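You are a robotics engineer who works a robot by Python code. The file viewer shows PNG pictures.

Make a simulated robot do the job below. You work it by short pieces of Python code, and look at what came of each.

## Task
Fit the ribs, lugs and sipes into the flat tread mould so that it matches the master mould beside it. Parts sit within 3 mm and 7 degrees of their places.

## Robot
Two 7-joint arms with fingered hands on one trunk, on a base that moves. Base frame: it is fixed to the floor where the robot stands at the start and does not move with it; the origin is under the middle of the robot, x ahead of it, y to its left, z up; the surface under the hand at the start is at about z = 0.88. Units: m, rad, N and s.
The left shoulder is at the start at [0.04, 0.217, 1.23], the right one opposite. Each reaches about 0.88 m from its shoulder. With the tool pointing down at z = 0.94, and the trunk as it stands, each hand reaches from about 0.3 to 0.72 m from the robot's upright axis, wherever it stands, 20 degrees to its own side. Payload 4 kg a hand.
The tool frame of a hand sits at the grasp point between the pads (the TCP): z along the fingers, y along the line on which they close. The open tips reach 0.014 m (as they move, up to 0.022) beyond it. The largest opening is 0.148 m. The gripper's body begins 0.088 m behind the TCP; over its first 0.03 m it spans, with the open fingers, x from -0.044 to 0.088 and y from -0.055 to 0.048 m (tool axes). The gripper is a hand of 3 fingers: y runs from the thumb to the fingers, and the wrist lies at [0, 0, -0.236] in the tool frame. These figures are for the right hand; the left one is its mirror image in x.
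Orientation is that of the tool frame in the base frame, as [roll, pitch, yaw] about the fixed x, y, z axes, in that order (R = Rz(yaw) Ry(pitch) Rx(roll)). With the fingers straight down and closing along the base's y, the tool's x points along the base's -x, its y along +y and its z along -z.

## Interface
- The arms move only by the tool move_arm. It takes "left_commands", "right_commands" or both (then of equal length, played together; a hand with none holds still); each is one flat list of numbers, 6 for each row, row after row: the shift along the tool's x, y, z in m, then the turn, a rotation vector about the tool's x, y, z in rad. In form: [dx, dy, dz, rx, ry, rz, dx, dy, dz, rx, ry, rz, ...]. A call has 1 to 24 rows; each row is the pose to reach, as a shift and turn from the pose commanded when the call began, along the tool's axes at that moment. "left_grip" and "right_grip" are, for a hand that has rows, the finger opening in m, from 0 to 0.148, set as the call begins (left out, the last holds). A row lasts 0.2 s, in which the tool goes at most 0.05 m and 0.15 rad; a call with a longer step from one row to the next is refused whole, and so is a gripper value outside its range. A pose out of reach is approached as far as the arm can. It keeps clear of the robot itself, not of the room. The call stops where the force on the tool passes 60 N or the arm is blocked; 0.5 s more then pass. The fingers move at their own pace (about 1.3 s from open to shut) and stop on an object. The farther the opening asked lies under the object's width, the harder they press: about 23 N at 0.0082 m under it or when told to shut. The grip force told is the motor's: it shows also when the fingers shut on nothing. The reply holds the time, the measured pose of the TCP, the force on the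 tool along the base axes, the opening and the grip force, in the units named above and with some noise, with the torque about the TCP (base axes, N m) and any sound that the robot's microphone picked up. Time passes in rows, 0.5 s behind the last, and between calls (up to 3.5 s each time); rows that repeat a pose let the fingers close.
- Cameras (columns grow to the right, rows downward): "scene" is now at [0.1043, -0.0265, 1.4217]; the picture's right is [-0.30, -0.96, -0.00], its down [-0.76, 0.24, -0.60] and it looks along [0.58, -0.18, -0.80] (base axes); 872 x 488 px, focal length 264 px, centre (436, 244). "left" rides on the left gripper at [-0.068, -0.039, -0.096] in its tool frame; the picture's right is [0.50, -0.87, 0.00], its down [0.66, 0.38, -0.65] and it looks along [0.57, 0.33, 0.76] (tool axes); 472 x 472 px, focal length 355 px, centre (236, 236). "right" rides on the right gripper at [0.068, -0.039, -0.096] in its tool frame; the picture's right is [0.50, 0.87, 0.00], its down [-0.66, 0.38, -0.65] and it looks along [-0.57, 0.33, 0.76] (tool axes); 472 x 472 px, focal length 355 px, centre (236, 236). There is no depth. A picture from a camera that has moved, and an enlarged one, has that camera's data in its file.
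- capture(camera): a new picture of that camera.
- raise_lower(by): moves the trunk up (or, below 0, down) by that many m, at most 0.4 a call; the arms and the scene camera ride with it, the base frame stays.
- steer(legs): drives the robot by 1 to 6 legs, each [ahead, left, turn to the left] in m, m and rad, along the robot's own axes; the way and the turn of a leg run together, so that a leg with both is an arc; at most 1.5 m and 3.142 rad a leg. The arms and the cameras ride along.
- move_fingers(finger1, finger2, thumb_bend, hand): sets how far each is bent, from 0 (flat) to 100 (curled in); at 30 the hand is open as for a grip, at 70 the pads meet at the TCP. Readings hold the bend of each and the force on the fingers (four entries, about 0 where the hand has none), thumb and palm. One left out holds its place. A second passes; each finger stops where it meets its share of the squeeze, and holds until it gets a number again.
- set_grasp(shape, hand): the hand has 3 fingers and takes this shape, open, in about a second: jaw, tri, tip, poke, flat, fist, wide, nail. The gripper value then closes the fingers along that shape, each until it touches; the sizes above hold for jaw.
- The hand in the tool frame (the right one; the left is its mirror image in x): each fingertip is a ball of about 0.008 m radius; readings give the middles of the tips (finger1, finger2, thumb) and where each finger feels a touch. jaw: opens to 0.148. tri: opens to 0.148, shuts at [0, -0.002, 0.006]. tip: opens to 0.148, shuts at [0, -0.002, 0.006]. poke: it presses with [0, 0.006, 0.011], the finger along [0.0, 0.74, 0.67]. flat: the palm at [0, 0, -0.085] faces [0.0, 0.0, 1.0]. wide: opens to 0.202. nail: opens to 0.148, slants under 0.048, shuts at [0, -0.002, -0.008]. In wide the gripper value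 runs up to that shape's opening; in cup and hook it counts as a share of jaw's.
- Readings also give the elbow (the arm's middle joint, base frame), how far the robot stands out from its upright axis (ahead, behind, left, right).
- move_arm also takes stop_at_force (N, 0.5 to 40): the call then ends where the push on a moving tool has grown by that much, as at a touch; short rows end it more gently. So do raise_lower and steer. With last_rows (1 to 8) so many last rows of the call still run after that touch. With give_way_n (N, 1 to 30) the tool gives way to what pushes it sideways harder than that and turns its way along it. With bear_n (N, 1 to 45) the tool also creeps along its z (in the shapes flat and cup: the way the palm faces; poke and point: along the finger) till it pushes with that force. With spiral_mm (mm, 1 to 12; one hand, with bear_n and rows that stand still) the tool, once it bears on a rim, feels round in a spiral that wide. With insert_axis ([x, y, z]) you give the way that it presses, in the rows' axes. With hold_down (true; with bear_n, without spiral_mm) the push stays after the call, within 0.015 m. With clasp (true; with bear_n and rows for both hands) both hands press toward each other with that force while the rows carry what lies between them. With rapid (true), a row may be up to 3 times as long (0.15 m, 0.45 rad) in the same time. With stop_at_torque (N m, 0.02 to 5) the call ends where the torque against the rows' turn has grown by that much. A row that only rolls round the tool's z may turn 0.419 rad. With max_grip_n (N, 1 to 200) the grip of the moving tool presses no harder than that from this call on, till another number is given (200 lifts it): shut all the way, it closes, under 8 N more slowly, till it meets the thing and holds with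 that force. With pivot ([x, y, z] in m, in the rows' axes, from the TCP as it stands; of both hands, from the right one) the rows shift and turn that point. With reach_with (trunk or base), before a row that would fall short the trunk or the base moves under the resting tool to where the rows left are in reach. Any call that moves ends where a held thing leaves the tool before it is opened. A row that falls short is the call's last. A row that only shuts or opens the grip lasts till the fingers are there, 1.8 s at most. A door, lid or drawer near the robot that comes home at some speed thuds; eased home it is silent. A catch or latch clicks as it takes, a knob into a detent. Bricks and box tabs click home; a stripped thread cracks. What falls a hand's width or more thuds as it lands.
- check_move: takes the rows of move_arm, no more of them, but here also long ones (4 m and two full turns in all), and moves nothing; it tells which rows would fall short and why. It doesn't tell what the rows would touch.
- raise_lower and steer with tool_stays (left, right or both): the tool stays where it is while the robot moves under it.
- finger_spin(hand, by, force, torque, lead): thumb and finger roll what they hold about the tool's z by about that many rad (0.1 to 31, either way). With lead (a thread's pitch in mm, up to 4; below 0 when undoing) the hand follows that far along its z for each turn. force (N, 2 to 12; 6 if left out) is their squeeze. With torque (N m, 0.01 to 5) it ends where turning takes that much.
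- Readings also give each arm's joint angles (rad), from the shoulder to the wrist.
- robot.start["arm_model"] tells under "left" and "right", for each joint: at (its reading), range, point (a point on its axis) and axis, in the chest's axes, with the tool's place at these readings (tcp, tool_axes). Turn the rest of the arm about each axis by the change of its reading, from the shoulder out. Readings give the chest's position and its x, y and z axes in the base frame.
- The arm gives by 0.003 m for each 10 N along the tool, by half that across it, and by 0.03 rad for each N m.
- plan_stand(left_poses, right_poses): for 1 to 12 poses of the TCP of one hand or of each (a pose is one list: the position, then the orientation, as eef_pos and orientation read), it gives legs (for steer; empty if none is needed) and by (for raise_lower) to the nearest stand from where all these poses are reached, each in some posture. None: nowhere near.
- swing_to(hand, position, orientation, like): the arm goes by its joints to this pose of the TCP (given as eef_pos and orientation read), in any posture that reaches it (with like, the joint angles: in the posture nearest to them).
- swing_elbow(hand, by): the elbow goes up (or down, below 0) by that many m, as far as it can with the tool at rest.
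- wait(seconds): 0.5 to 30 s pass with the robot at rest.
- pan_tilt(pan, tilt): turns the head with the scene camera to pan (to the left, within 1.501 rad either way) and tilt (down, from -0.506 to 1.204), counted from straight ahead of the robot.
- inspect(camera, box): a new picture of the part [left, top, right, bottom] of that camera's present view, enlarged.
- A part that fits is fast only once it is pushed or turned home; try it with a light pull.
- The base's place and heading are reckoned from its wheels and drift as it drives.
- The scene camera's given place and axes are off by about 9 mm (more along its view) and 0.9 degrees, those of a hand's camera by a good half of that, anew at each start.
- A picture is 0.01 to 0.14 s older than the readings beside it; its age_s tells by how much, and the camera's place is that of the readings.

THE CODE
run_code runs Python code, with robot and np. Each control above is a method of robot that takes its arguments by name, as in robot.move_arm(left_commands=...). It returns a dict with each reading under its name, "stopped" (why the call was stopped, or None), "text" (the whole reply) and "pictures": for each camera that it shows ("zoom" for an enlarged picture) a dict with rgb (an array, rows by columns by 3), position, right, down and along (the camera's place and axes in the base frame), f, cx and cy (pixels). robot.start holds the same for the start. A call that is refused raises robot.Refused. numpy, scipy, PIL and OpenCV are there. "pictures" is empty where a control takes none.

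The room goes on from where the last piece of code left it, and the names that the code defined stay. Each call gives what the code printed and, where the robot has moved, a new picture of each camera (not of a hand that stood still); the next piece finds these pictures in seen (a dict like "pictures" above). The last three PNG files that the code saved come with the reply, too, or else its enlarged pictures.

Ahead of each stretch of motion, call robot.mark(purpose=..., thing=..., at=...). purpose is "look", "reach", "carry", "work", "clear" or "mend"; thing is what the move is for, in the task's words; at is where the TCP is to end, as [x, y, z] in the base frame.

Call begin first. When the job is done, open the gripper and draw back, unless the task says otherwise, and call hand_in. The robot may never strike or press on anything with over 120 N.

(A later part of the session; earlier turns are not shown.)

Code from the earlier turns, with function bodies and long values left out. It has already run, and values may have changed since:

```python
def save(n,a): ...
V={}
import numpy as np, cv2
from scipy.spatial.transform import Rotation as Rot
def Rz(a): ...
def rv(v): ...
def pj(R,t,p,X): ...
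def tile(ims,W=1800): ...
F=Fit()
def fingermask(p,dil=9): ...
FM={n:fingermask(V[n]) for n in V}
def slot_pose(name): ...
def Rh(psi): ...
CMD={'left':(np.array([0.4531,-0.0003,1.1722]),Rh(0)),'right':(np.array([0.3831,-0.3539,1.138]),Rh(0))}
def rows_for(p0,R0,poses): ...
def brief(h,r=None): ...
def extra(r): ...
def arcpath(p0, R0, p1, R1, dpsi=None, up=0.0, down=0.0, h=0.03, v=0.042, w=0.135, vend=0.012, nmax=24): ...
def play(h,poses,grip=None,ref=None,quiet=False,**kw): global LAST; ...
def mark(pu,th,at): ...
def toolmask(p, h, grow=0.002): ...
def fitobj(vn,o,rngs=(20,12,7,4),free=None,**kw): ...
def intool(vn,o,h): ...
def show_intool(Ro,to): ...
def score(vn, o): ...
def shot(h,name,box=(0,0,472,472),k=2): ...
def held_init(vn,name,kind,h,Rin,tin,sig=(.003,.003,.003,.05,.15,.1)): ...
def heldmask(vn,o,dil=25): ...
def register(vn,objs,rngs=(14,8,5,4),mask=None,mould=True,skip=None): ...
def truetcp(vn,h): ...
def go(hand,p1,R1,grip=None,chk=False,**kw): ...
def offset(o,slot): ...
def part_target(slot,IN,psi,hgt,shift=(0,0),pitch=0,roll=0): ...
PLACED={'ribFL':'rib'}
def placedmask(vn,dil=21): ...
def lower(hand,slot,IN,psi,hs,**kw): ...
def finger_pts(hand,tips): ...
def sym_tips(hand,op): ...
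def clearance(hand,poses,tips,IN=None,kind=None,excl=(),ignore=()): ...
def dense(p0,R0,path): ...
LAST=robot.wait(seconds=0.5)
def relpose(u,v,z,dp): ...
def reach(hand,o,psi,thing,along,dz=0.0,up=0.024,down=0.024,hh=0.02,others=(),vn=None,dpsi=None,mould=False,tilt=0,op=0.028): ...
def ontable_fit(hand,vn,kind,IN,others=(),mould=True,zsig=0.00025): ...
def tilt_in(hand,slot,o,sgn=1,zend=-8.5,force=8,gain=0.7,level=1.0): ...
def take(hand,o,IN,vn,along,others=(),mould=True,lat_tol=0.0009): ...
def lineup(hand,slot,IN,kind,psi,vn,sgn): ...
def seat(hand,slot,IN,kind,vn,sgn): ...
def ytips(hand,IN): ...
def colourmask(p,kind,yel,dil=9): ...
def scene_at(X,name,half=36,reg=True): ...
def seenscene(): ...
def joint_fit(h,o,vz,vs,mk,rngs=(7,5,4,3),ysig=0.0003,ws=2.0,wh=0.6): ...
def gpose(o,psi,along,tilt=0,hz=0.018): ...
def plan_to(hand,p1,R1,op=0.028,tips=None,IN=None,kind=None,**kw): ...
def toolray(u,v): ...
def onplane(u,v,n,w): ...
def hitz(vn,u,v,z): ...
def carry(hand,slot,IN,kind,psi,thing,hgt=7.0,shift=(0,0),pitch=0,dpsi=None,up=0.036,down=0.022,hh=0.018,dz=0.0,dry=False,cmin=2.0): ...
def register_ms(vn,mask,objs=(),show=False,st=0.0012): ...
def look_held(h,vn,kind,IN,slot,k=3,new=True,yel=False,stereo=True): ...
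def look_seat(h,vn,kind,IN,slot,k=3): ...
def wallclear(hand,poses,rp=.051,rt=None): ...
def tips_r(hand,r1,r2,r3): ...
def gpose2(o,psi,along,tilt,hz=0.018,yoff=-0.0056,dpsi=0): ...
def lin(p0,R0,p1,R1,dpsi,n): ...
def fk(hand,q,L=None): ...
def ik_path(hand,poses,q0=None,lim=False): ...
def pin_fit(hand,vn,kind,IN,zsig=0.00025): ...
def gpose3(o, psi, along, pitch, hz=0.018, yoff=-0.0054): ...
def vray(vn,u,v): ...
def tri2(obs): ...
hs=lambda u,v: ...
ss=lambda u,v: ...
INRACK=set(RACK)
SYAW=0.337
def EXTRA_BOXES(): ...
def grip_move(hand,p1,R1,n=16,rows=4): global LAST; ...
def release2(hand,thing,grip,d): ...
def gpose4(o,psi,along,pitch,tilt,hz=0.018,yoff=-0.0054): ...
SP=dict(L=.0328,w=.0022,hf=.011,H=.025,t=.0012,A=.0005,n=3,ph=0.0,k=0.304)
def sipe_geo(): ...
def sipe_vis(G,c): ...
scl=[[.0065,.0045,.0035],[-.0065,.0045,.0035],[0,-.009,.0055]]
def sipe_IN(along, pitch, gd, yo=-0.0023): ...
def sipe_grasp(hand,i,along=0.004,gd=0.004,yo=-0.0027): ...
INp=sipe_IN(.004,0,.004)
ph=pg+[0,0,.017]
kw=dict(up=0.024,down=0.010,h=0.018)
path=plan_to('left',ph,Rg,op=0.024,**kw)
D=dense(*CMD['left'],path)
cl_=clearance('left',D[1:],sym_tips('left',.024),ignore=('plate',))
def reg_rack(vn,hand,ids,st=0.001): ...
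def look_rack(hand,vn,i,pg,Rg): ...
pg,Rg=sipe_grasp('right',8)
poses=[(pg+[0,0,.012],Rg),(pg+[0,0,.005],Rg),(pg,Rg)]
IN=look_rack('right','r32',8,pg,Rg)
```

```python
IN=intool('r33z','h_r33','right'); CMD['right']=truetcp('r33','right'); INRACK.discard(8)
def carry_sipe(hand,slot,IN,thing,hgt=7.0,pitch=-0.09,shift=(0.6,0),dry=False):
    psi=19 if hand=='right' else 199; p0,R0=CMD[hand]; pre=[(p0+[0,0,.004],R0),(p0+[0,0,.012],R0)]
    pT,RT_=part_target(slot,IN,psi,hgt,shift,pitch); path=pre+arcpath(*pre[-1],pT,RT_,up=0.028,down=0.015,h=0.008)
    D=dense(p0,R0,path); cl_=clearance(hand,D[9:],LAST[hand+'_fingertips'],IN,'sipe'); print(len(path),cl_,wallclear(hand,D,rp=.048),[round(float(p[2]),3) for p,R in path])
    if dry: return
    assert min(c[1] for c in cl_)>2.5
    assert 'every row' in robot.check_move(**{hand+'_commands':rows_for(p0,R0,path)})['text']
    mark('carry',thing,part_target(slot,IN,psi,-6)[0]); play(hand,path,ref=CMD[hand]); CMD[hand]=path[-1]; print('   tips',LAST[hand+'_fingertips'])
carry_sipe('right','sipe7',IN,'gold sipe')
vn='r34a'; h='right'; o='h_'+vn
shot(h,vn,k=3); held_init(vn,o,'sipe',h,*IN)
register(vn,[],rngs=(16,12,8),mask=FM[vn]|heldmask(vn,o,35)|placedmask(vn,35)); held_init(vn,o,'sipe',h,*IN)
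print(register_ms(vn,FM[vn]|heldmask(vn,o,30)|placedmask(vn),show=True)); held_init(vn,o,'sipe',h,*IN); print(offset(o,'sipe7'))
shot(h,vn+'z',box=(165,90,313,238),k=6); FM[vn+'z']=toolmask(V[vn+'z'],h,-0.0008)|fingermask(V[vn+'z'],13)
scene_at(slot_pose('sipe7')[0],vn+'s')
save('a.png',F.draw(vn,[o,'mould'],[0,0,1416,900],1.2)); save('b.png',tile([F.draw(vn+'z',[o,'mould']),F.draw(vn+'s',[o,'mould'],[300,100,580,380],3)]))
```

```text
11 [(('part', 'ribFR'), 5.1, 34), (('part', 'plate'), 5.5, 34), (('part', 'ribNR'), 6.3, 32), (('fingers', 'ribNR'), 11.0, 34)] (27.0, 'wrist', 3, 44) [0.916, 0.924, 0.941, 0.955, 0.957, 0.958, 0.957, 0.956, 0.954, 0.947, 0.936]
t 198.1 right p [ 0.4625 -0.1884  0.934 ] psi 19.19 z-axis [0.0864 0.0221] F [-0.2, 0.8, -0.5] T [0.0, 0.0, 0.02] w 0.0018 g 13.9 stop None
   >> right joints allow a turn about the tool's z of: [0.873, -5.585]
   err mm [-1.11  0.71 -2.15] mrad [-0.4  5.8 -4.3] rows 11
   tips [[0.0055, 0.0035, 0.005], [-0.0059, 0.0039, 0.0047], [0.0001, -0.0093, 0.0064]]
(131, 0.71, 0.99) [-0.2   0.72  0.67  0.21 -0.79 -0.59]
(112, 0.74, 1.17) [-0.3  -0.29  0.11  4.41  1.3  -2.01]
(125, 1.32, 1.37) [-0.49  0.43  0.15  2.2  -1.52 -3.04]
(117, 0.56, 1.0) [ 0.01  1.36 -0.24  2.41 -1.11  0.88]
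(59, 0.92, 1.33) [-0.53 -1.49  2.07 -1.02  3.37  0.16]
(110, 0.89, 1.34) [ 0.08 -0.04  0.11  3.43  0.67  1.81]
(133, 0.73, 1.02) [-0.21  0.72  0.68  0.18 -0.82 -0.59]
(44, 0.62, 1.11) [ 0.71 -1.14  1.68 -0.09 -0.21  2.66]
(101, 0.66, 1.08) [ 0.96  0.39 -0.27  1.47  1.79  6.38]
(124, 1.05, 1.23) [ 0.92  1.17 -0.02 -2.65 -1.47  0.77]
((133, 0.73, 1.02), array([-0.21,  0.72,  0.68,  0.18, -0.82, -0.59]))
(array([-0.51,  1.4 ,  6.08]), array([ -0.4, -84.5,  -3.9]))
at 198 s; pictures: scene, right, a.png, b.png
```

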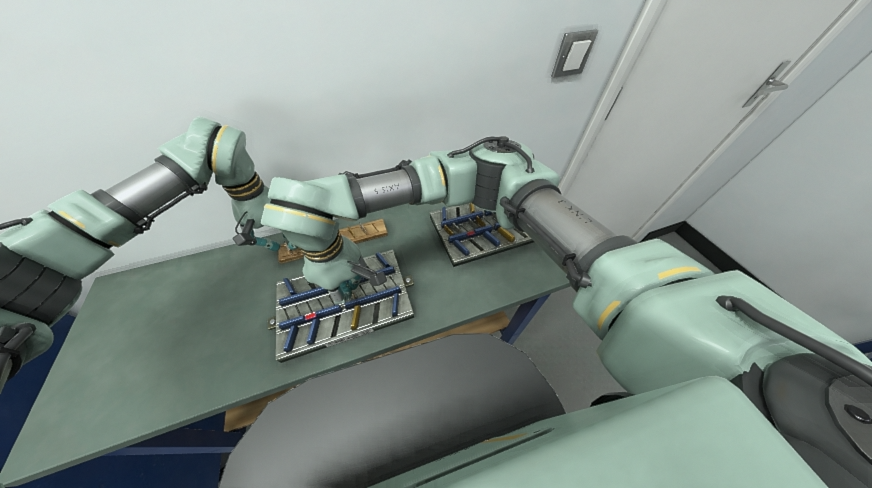

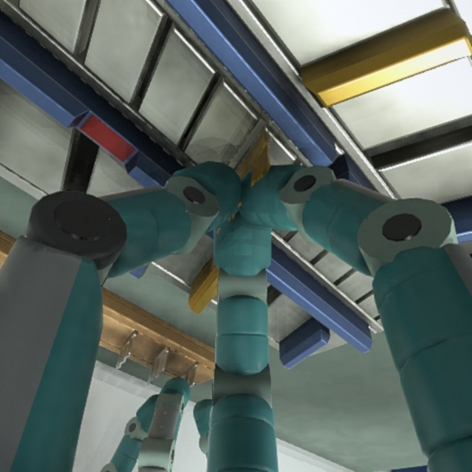

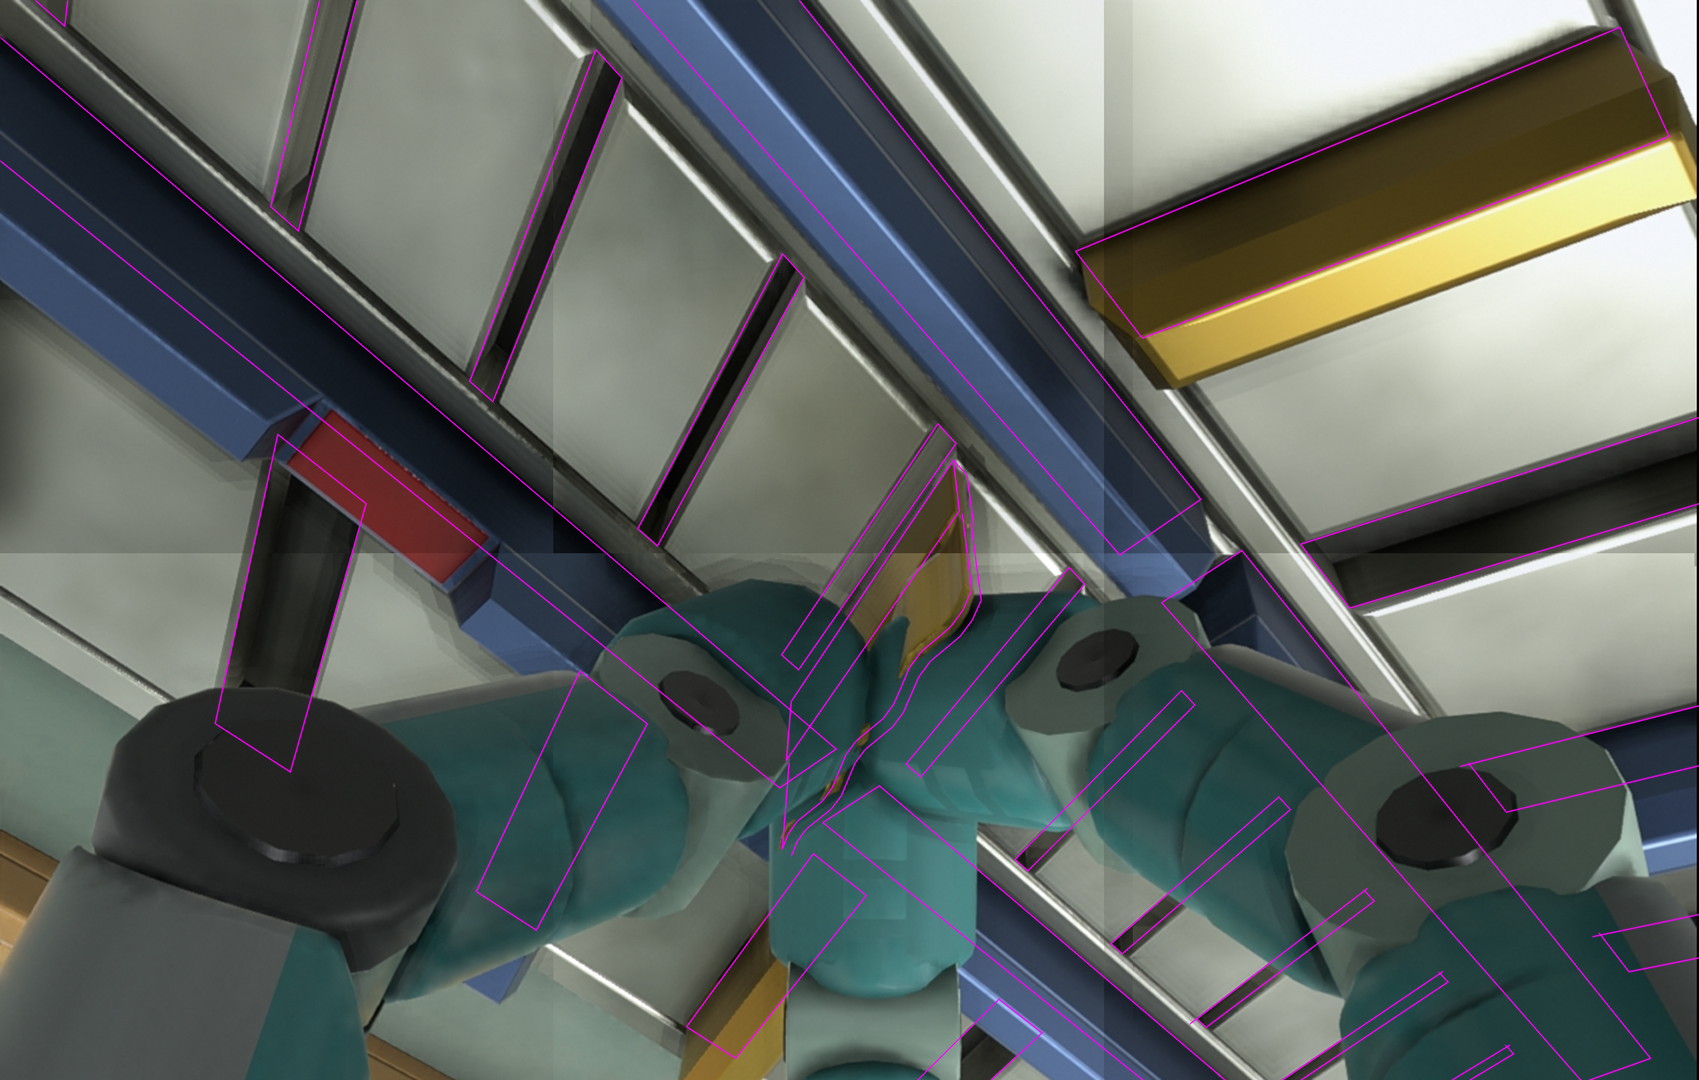

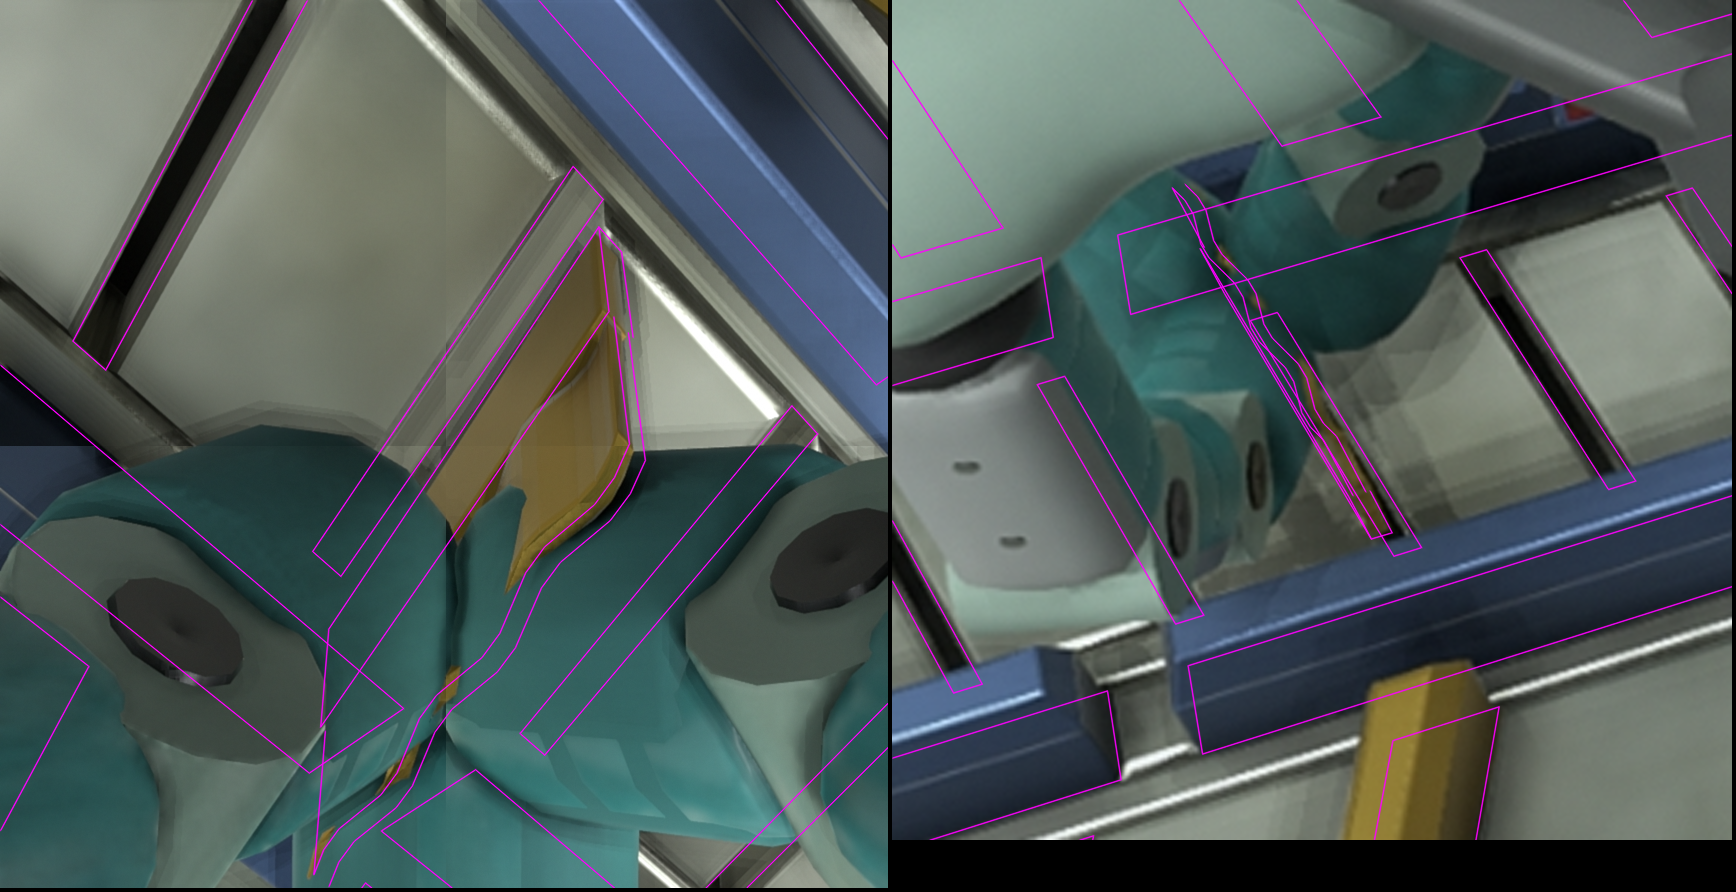

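```python
def hmask(vs,h,grow=0.0005):
    # the hand as seen by the head camera: finger capsules, body and camera
    p=V[vs]; R,t=F.cam(p); pt,Rt_=CMD[h]; m=np.zeros(p['rgb'].shape[:2],np.uint8); sx=1 if h=='right' else -1; S=[]
    for x in finger_pts(h,LAST[h+'_fingertips']): S.append((x[:3],x[3]-0.0012))
    for i,er in enumerate(np.array([[.866*sx,.5,0],[-.866*sx,.5,0],[0,-1,0]])):
        dip=finger_pts(h,LAST[h+'_fingertips'])[9*i+8,:3]; pip=er*[.043,.043,.047][i]+[0,0,-.042]
        for f in np.linspace(0,1,6): S.append((dip+(pip-dip)*f,.0105)); S.append((pip+(er*.035+[0,0,-.095]-pip)*f,.011))
    for z in(-.10,-.12,-.14): S.append((np.array([0,0,z]),.046))
    for x,r in S:
        X=pt+Rt_@x; z=(X-t)@R[:,2]; uv=pj(R,t,p,X); cv2.circle(m,(int(uv[0]),int(uv[1])),int(p['f']*(r+grow)/z),1,-1)
    return m>0
def sipe_fit(h,vn,slot,IN,ws=2.0,stereo=True,sig=(.0007,.0007,.0003,.02,.05,.02)):
    o='h_'+vn; vz=vn+'z'; vs=vn+'s'; held_init(vz,o,'sipe',h,*IN,sig=sig); e0=offset(o,slot)
    x0=F.v['o.'+o].copy(); best=None; a=slot_pose(slot)[1]
    for dv in(0,-.0005,.0005):
        F.v['o.'+o][:]=x0; F.v['o.'+o][:3]+=Rz(a)@[0,dv,0]; r=fitobj(vz,o,(12,8,5,4)); s_=score(vz,o)
        if best is None or s_>best[0]+0.01: best=(s_,F.v['o.'+o].copy(),r)
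    F.v['o.'+o][:]=best[1]; e1=offset(o,slot); print('   as before',*e0,'\n   hand only',*e1,round(best[0],2),best[2])
    if stereo:
        mk=FM[vs]&fingermask(V[vs],5)|hmask(vs,h)|placedmask(vs,3)
        for rng in(4,3,3):
            F.match(vs,o,rng,step=4,mask=mk,w=ws); F.match(vz,o,5,step=10,mask=FM[vz],w=0.6); F.solve(['o.'+o],[m for m in F.M if m['o']==o and m['v'] in(vs,vz)],iters=2,sig=1.3)
        print('   joint',*offset(o,slot),'scene pts',F.stat(vs,o),'scene reg',F.stat(vs,'mould'))
    IN2=intool(vz,o,h); show_intool(*IN2); return IN2
def sipe_show(h,vn,slot):
    o='h_'+vn; vs=vn+'s'; vz=vn+'z'; R_,t_=F.cam(V[vs]); Ro,to=F.pose(o); c,a=slot_pose(slot); X=to+Rz(a)@[-.012,0,.002]
    uv=pj(R_,t_,V[vs],X[None])[0]; b=[int(uv[0])-45,int(uv[1])-50,int(uv[0])+45,int(uv[1])+40]
    R_,t_=F.cam(V[vz]); uv=pj(R_,t_,V[vz],(to+Rz(a)@[-.012,0,.002])[None])[0]; u0=int(np.clip(uv[0]-200,0,888-400)); v0=int(np.clip(uv[1]-170,0,888-400)); bz=[u0,v0,u0+400,v0+400]
    save('a.png',tile([F.draw(vz,[o,'mould'],bz,1.35),F.draw(vs,[o,'mould'],b,6),F.draw(vz,[],bz,1.35),F.draw(vs,[],b,6)],W=1200))
CMD[h]=truetcp(vn,h)
IN2=sipe_fit(h,vn,'sipe7',IN); sipe_show(h,vn,'sipe7')
```

```text
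as before [-0.51  1.4   6.08] [ -0.4 -84.5  -3.9] 
   hand only [-0.22  1.67  6.11] [ 28.3 -89.7   7.1] 0.78 (62, np.float64(0.53))
   joint [-0.41  1.6   6.16] [ 25.4 -84.    9.7] scene pts (25, 0.57, 0.82) scene reg (87, 0.63, 0.95)
   in tool: bottom centre mm [ 4.13 -1.72 25.18] turn mrad (x,y,z) [-35.6   5.1 -12.6]
at 198 s; pictures: a.png
```

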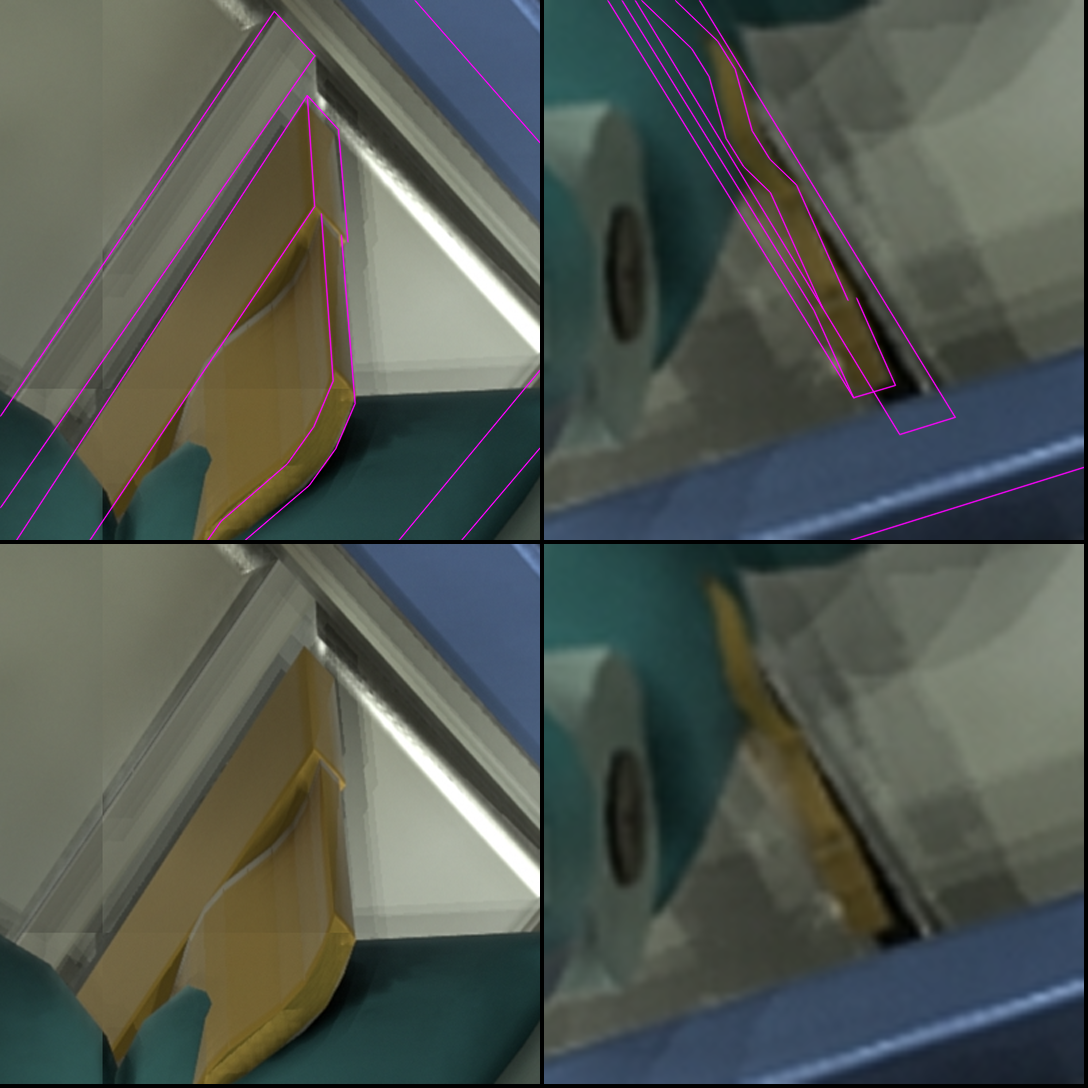

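```python
def look_sipe(h,vn,slot,IN,new=True,stereo=True):
    o='h_'+vn
    if new: shot(h,vn,k=3)
    held_init(vn,o,'sipe',h,*IN); register(vn,[],rngs=(16,12,8),mask=FM[vn]|heldmask(vn,o,35)|placedmask(vn,35)); held_init(vn,o,'sipe',h,*IN)
    print('   reg',*register_ms(vn,FM[vn]|heldmask(vn,o,30)|placedmask(vn),st=0.0009))
    if new:
        shot(h,vn+'z',box=(165,90,313,238) if h=='right' else (160,105,308,253),k=6); FM[vn+'z']=toolmask(V[vn+'z'],h,-0.0008)|fingermask(V[vn+'z'],13); scene_at(slot_pose(slot)[0],vn+'s')
    tt=truetcp(vn,h); print('   true - cmd mm',np.round((tt[0]-CMD[h][0])*1000,2),'mrad',np.round(Rot.from_matrix(tt[1]@CMD[h][1].T).as_rotvec()*1000,1)); CMD[h]=tt
    IN2=sipe_fit(h,vn,slot,IN,stereo=stereo); sipe_show(h,vn,slot); return IN2
IN=IN2
lower('right','sipe7',IN,19,[(4.6,(0.7,0),-0.09),(3.0,(0.7,0),-0.09)])
IN=look_sipe('right','r34b','sipe7',IN)
```

```text
t 199.3 right p [ 0.4631 -0.1879  0.932 ] psi 18.73 z-axis [0.1009 0.0043] F [0.5, 0.3, 0.2] T [-0.01, -0.03, 0.02] w 0.0014 g 14.1 stop None
   >> right joints allow a turn about the tool's z of: [0.873, -5.76]
   err mm [-0.4   0.81 -0.02] mrad [6.1 0.3 2.6] rows 2
   reg (125, 1.12, 1.31) [-0.15 -0.3   0.33  2.83  0.96 -2.43]
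   true - cmd mm [0.12 0.33 0.55] mrad [8.9 0.9 1. ]
   as before [0.98 0.49 3.53] [  8.8 -92.1   0.6] 
   hand only [1.24 0.2  3.53] [   8.7 -105.7    0.4] 0.73 (63, np.float64(0.52))
   joint [1.19 0.21 3.5 ] [   7.4 -100.5    2.2] scene pts (24, 0.21, 0.64) scene reg (82, 0.71, 1.02)
   in tool: bottom centre mm [ 3.93 -2.   25.23] turn mrad (x,y,z) [-34.3  -3.3 -14.1]
at 199 s; pictures: scene, a.png
```

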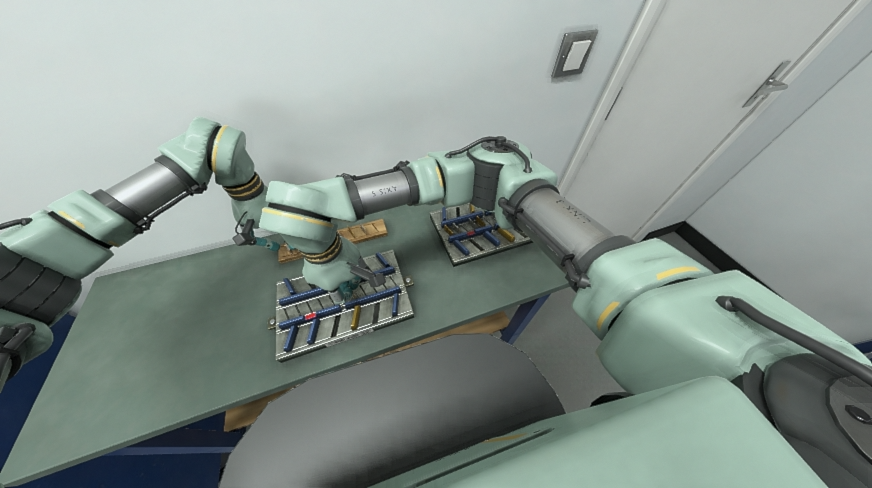

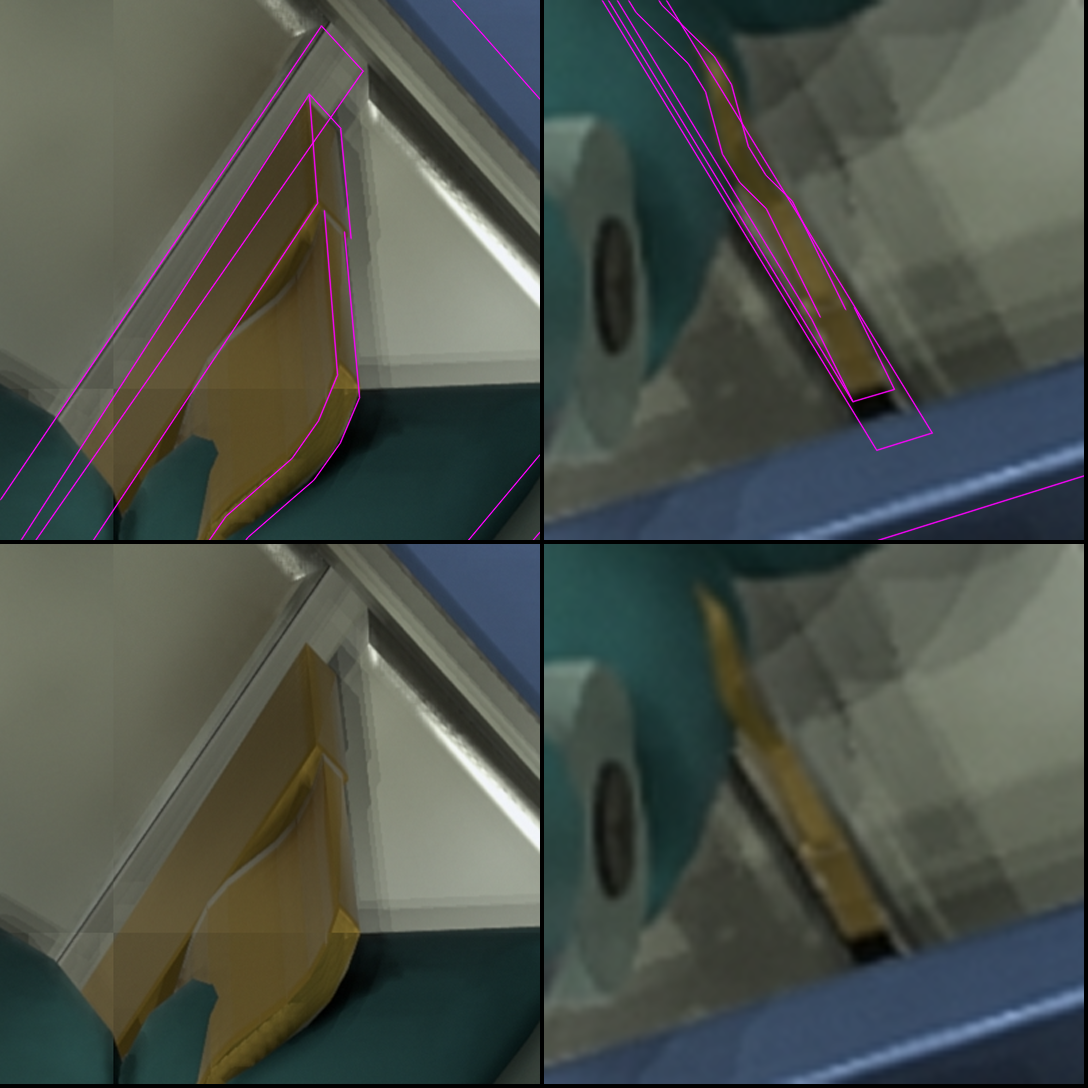

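```python
def sipe_in(hand,slot,o,zend=-6.0,gain=0.7,force=4):
    e,ro=offset(o,slot); p0,R0=CMD[hand]; c,a=slot_pose(slot); Ro,to=F.pose(o); P=ro[1]/1000; v=e[1]*(1-gain)
    def rp(u,v,z,f):
        Q=Rz(a)@rv([0,-P*f,0])@Rz(-a); return c+Rz(a)@np.array([u,v,z])/1000+Q@(p0-to),Q@R0
    seq=[(0.8,v,min(e[2]-0.5,2.2),0),(0.7,v,0.9,0),(0.2,v,0.1,0),(-0.4,v,-0.3,0),(-0.4,v*.5,-1.4,.05),(-0.35,0,-2.6,.3),(-0.2,0,-4,.75),(0,0,zend+.7,1),(0,0,zend,1)]
    poses=[rp(*x) for x in seq]; print(clearance(hand,poses[-1:],LAST[hand+'_fingertips'])); play(hand,poses,ref=CMD[hand],stop_at_force=force); CMD[hand]=poses[-1]
def sipe_seatlook(h,vn,slot,IN):
    o='h_'+vn; shot(h,vn,k=3); held_init(vn,o,'sipe',h,*IN); register(vn,[],rngs=(16,12,8),mask=FM[vn]|heldmask(vn,o,35)|placedmask(vn,35)); held_init(vn,o,'sipe',h,*IN)
    print('   reg',*register_ms(vn,FM[vn]|heldmask(vn,o,30)|placedmask(vn),st=0.0009)); vz=vn+'z'
    shot(h,vz,box=(165,90,313,238) if h=='right' else (160,105,308,253),k=6); FM[vz]=toolmask(V[vz],h,-0.0008)|fingermask(V[vz],13); scene_at(slot_pose(slot)[0],vn+'s')
    held_init(vz,o,'sipe',h,*IN,sig=(.001,.001,.001,.03,.08,.08)); print('   if unmoved in hand',*offset(o,slot)); x0=F.v['o.'+o].copy()
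    r=fitobj(vz,o,(16,10,6,4),zmin=slot_pose(slot)[0][2]+.0005); print('   fitted',r,*offset(o,slot)); tt=truetcp(vn,h)
    print('   true - cmd mm',np.round((tt[0]-CMD[h][0])*1000,2)); CMD[h]=tt; sipe_show(h,vn,slot)
sipe_in('right','sipe7','h_r34b')
sipe_seatlook('right','r34c','sipe7',IN)
```

```text
[(('fingers', 'ribFR'), 0.4, 0), (('fingers', 'ribNR'), 1.5, 0), (('fingers', 'ribFL'), 3.7, 0), (('fingers', 'plate'), 5.0, 0)]
t 201.4 right p [ 0.4644 -0.1876  0.9223] psi 18.95 z-axis [ 0.0087 -0.0315] F [-0.5, 0.5, 0.4] T [0.01, 0.02, -0.01] w 0.0014 g 14.1 stop None
   >> right joints allow a turn about the tool's z of: [1.047, -5.411]
   err mm [-0.57  0.52 -0.5 ] mrad [-5.  -3.   2.8] rows 9
   reg (129, 0.89, 1.12) [-0.11  0.36  0.21 -0.58 -0.4   0.03]
   if unmoved in hand [-0.03 -0.19 -5.4 ] [ 0.3 -0.9  3.1]
   fitted (47, np.float64(0.52)) [ 0.05 -0.24 -5.38] [ -0.3 -11.5   2.3]
   true - cmd mm [-0.05 -0.02  0.59]
at 201 s; pictures: scene, right, a.png
```

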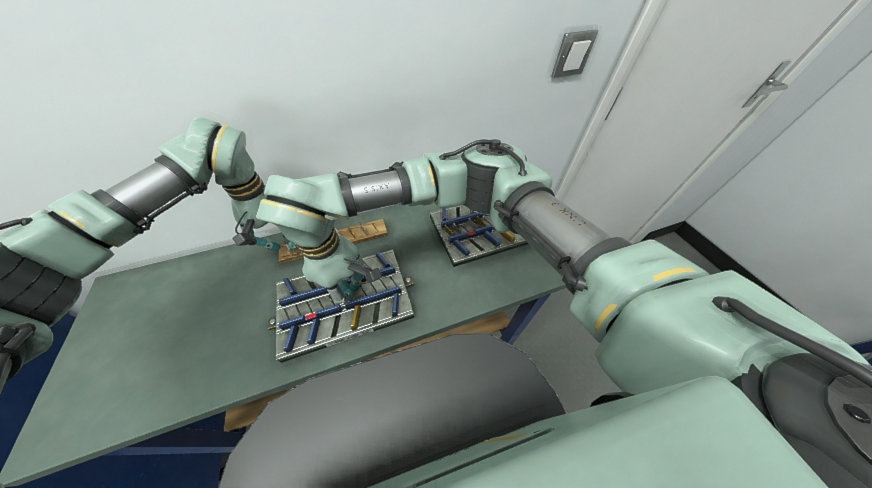

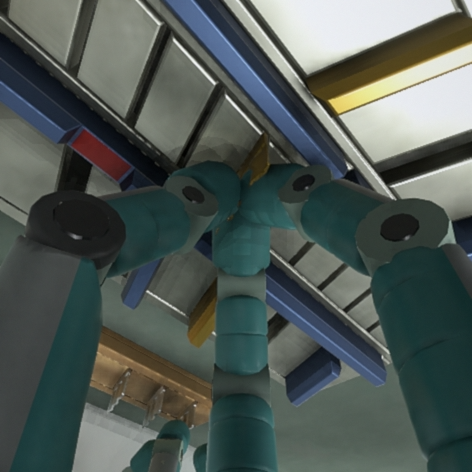

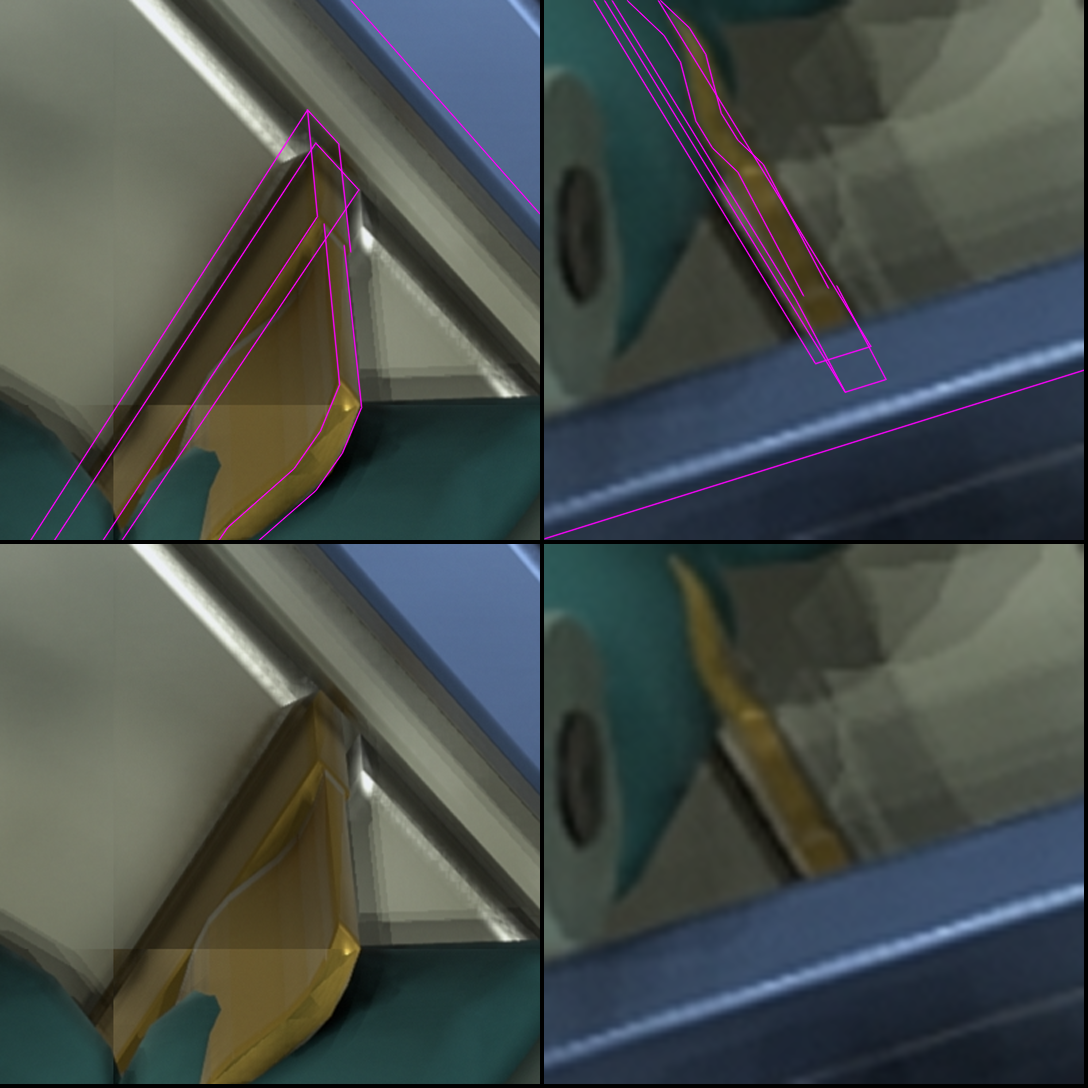

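```python
def sipe_release(hand,thing,grip=0.012,up=0.005):
    p0,R0=CMD[hand]; ey=R0[:,1]*[1,1,0]; mark('clear',thing,p0+[0,0,.025])
    poses=[(p0+ey*y+[0,0,z*up],R0) for y,z in((0,0),(.0005,.15),(.001,.55),(.001,1))]
    print(clearance(hand,poses[-1:],sym_tips(hand,grip)))
    play(hand,poses,grip=grip,ref=CMD[hand],quiet=True); CMD[hand]=poses[-1]; brief(hand); extra(LAST); print('   tips',LAST[hand+'_fingertips'],LAST[hand+'_finger forces'])
def sipe_check(h,vn,slot):
    o='h_'+vn; c,a=slot_pose(slot); shot(h,vn,k=3); register(vn,[],rngs=(16,12,8),mask=FM[vn]|placedmask(vn,35)); print('   reg',*register_ms(vn,FM[vn]|placedmask(vn),st=0.0009)); vz=vn+'z'
    shot(h,vz,box=(165,90,313,238) if h=='right' else (160,105,308,253),k=6); FM[vz]=toolmask(V[vz],h,-0.0008)|fingermask(V[vz],13); scene_at(c,vn+'s'); CMD[h]=truetcp(vn,h)
    F.kind[o]='sipe'; res=[]; vs=vn+'s'; mk=fingermask(V[vs],5)|hmask(vs,h)
    for z in(-.009,-.0075,-.006):
        for ro in(-.06,0,.06):
            F.add('o.'+o,[c[0],c[1],c[2]+z,a,ro,0],[.0003,.0003,.003,.01,.1,.03]); fitobj(vz,o,(10,6,4),zmin=c[2]+.0005); res.append((score(vz,o),F.v['o.'+o].copy()))
    b=max(res,key=lambda r:r[0]); F.v['o.'+o][:]=b[1]; print('   hand',round(b[0],2),*offset(o,slot)); sipe_show(h,vn,slot)
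sipe_release('right','gold sipe'); PLACED['sipe7']='sipe'
sipe_check('right','r34d','sipe7')
```

```text
[(('fingers', 'ribFR'), 1.7, 0), (('fingers', 'ribNR'), 1.7, 0), (('fingers', 'ribFL'), 4.4, 0), (('fingers', 'plate'), 10.8, 0)]
t 203.3 right p [ 0.4652 -0.188   0.9275] psi 18.94 z-axis [ 0.0096 -0.0311] F [-0.7, 0.2, 0.0] T [0.03, 0.0, 0.02] w 0.0122 g 0.1 stop None
   >> right joints allow a turn about the tool's z of: [1.047, -5.411]
   tips [[0.0116, 0.0076, 0.0062], [-0.0112, 0.0067, 0.0062], [-0.0004, -0.014, 0.0051]] [0.0, 0.0, 0.0, 0.0, 0.0, 0.0]
   reg (147, 0.86, 1.12) [-0.45 -0.22 -0.05 -1.73  0.6  -0.46]
   hand 0.78 [-0.09  0.13 -8.76] [66.7 -9.  -5.7]
at 203 s; pictures: scene, right, a.png
```

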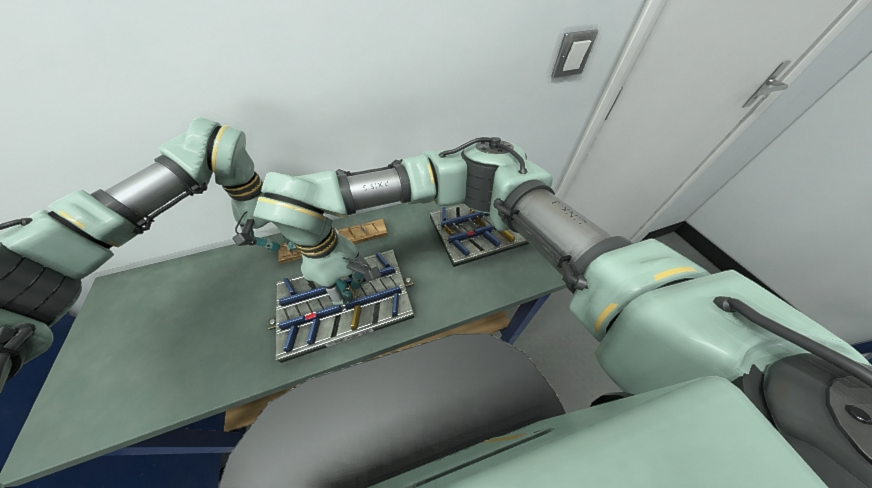

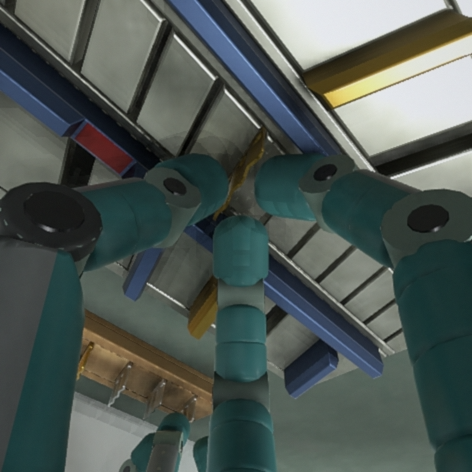

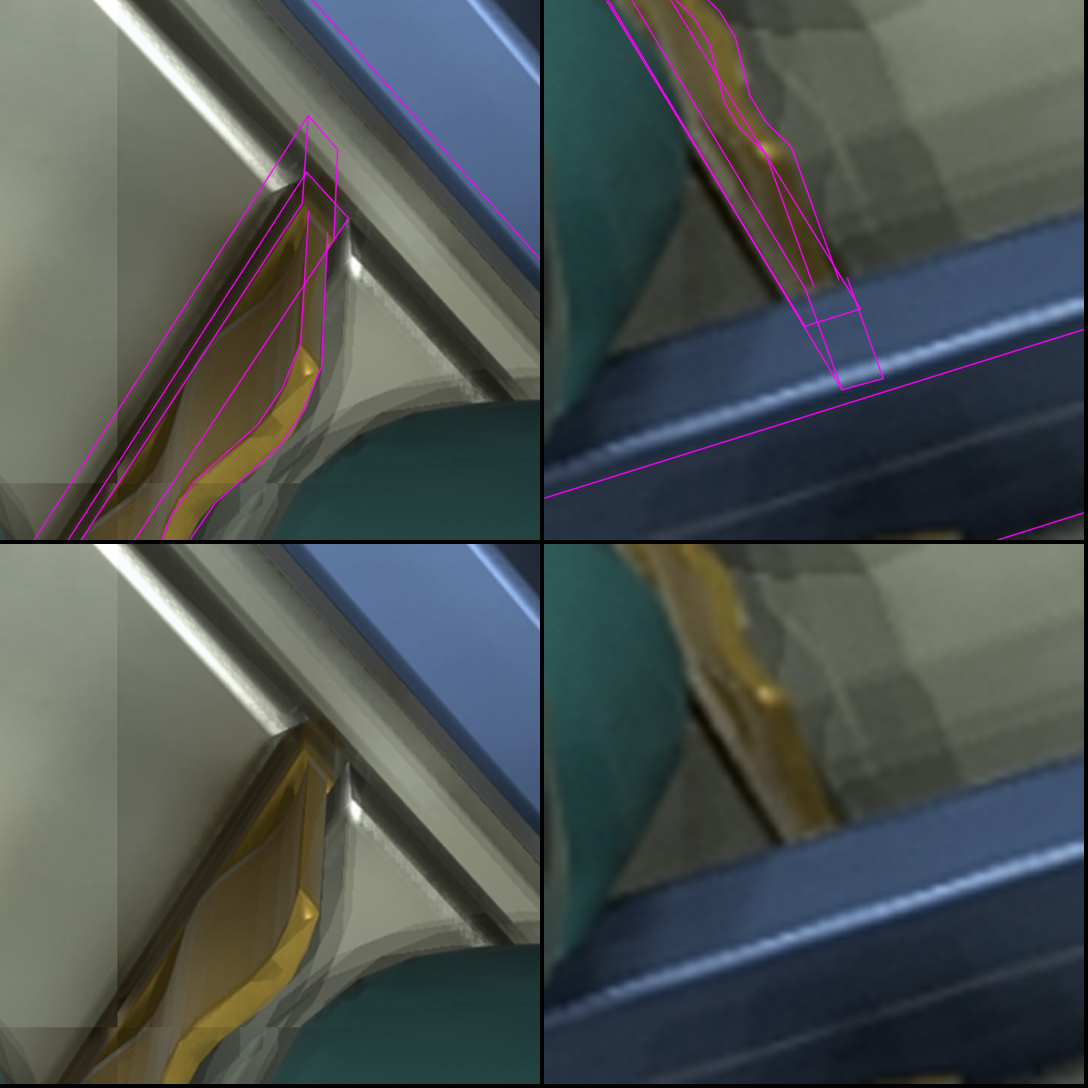

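```python
INl=sipe_IN(.004,0,.004); p0,R0=CMD['left']; pg5,Rg5=sipe_grasp('left',5); pe=part_target('sipe10',INl,199,-6); pe2=part_target('sipe10',INl,199,5,(0,0),-0.09)
pa=lin(p0,R0,pg5+[0,0,.02],Rg5,0,4)+lin(pg5+[0,0,.03],Rg5,*pe2,0,6)+[pe]
for q,e,r in ik_path('left',pa,lim=True)[3:]: print(np.round(q,2),np.round(e,3),round(r,3))
pg6,Rg6=sipe_grasp('right',6); p0,R0=CMD['right']
print(robot.check_move(right_commands=rows_for(p0,R0,[(p0+[0,0,.03],R0),(pg6+[0,0,.04],Rg6),(pg6,Rg6)]))['text'][:500])
print(robot.check_move(right_commands=rows_for(p0,R0,[(p0+[0,0,.03],R0),(pg6+[0,0.03,.04],Rg6),(pg6+[0,.03,0],Rg6)]))['text'][:500])
```

```text
[ 1.37  0.24 -1.39  1.2  -2.46  1.99  2.19] [0.446 0.025 1.16 ] 0.0
[ 1.38  0.27 -1.41  1.37 -2.46  2.01  2.32] [0.445 0.035 1.162] 0.0
[ 1.37  0.28 -1.43  1.51 -2.47  2.02  2.45] [0.444 0.039 1.16 ] 0.0
[ 1.37  0.28 -1.45  1.63 -2.48  2.02  2.57] [0.443 0.038 1.158] 0.0
[ 1.37  0.27 -1.48  1.74 -2.5   2.03  2.69] [0.444 0.033 1.158] 0.0
[ 1.37  0.24 -1.51  1.83 -2.51  2.04  2.8 ] [0.446 0.023 1.158] 0.0
[ 1.38  0.2  -1.54  1.91 -2.52  2.05  2.92] [0.448 0.01  1.158] 0.0
[ 1.33  0.22 -1.5   1.85 -2.48  2.03  2.84] [0.443 0.017 1.142] 0.0
every row is in reach
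right fingertips at the last pose, as now bent (base frame): [[0.628, -0.201, 0.905], [0.649, -0.193, 0.905], [0.646, -0.217, 0.905]]
every row is in reach
right fingertips at the last pose, as now bent (base frame): [[0.628, -0.171, 0.905], [0.649, -0.163, 0.905], [0.646, -0.187, 0.905]]
at 203 s; pictures: scene
```

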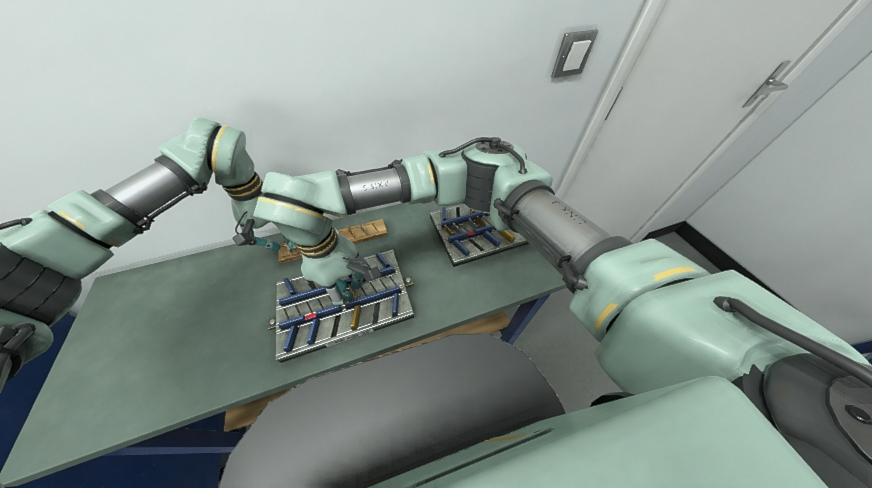

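```python
def fetch(hand,i,vn,thing):
    pg,Rg=sipe_grasp(hand,i,yo=-0.0024); ph=pg+[0,0,.016]; kw=dict(up=0.018,down=0.010,h=0.008)
    path=plan_to(hand,ph,Rg,op=0.020,**kw); D=dense(*CMD[hand],path); cl_=clearance(hand,D[1:],sym_tips(hand,.020),ignore=('plate',))
    assert min(c[1] for c in cl_)>1.5 and wallclear(hand,D,rp=.05)[0]>5
    mark('reach',thing,pg); go(hand,ph,Rg,grip=0.020,**kw); return descend_rack(hand,i,vn,pg,Rg)
def descend_rack(hand,i,vn,pg,Rg,grip=None):
    look_rack(hand,vn+'h',i,pg,Rg); e=Rg.T@(CMD[hand][0]-pg); assert np.abs(e[:2]).max()<0.004
    poses=[(pg+[0,0,.011],Rg),(pg+[0,0,.004],Rg),(pg,Rg)]
    play(hand,poses,grip=grip,ref=CMD[hand],stop_at_force=3); CMD[hand]=poses[-1]; assert not LAST['stopped']
    return look_rack(hand,vn+'g',i,pg,Rg),(pg,Rg)
def pinch(hand,i,vn,IN,PG):
    pg,Rg=PG; p0,R0=CMD[hand]; e=R0.T@(pg-p0); sh=np.where(np.abs(e)>[.0012,.0006,.0007],e,0)
    if np.abs(sh).max()>0.0015: play(hand,[(p0+R0@sh,R0)],ref=CMD[hand]); CMD[hand]=(p0+R0@sh,R0)
    grip_move(hand,p0+R0@sh,R0,n=14,rows=4); print('   shift',np.round(sh*1000,1),LAST.get(hand+'_mean force'))
    INRACK.discard(i); shot(hand,vn,k=3); ids=[j for j in sorted(INRACK) if abs(j-i)<=3]
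    if ids: print('   reg',*reg_rack(vn,hand,ids))
    vz=vn+'z'; o='h_'+vn; shot(hand,vz,box=(165,90,313,238) if hand=='right' else (160,105,308,253),k=6); FM[vz]=toolmask(V[vz],hand,-0.0008)|fingermask(V[vz],13)
    held_init(vz,o,'sipe',hand,IN[0],IN[1]-sh,sig=(.001,.001,.0003,.03,.08,.02))
    print('   fit',fitobj(vz,o,(16,10,6,4),zmin=.8955),np.round((F.v['o.'+o]-F.v['o.rs%d'%i])*1000,1)); IN2=intool(vz,o,hand); show_intool(*IN2); CMD[hand]=truetcp(vn,hand)
    save('b.png',F.draw(vz,[o],sc=0.8)); return IN2
IN,PG=fetch('right',7,'r35','silver sipe')
```

```text
rows 9 clear [(('fingers', 'ribFR'), 1.8, 0), (('fingers', 'ribNR'), 2.1, 0), (('fingers', 'sipe7'), 4.2, 0), (('fingers', 'ribFL'), 5.2, 0)] wall (26.6, 'wrist', 31, 36)
   z [np.float64(0.943), np.float64(0.949), np.float64(0.95), np.float64(0.949), np.float64(0.948), np.float64(0.946), np.float64(0.943), np.float64(0.937), np.float64(0.927)]
   every row is in reach
t 206.3 right p [ 0.6436 -0.2346  0.9264] psi 19.29 z-axis [-0.0002  0.0006] F [0.0, 0.3, -0.8] T [0.0, -0.02, -0.01] w 0.0202 g 0.1 stop None
   >> right joints allow a turn about the tool's z of: [1.571, -4.712]
   err mm [ 1.07 -0.99 -0.9 ] mrad [ 0.6  0.2 -0.4] rows 9
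reg 265 0.45 [ 0.71  0.64 -0.36  0.09 -0.82 -0.27]
   in tool: bottom centre mm [ 5.08 -1.76 40.93] turn mrad (x,y,z) [-0.7 -0.4 -0.5]
   off target mm [ -1.1   -0.61 -15.73] mrad [0.7 0.4 0.5]
t 207.5 right p [ 0.6412 -0.2348  0.9105] psi 19.17 z-axis [-0.0026 -0.0015] F [0.4, -0.1, -0.4] T [-0.02, -0.02, 0.03] w 0.0202 g 0.1 stop None
   >> right joints allow a turn about the tool's z of: [1.571, -4.712]
   err mm [-1.33 -1.19 -0.8 ] mrad [-1.5  2.6 -2.4] rows 3
reg 298 0.48 [ 0.29  0.02  0.19 -0.47 -0.89  0.24]
   in tool: bottom centre mm [ 2.71 -1.73 25.51] turn mrad (x,y,z) [-1.2 -2.  -1.7]
   off target mm [ 1.23 -0.65 -0.3 ] mrad [1.2 2.  1.7]
at 208 s; pictures: scene, right, a.png
```

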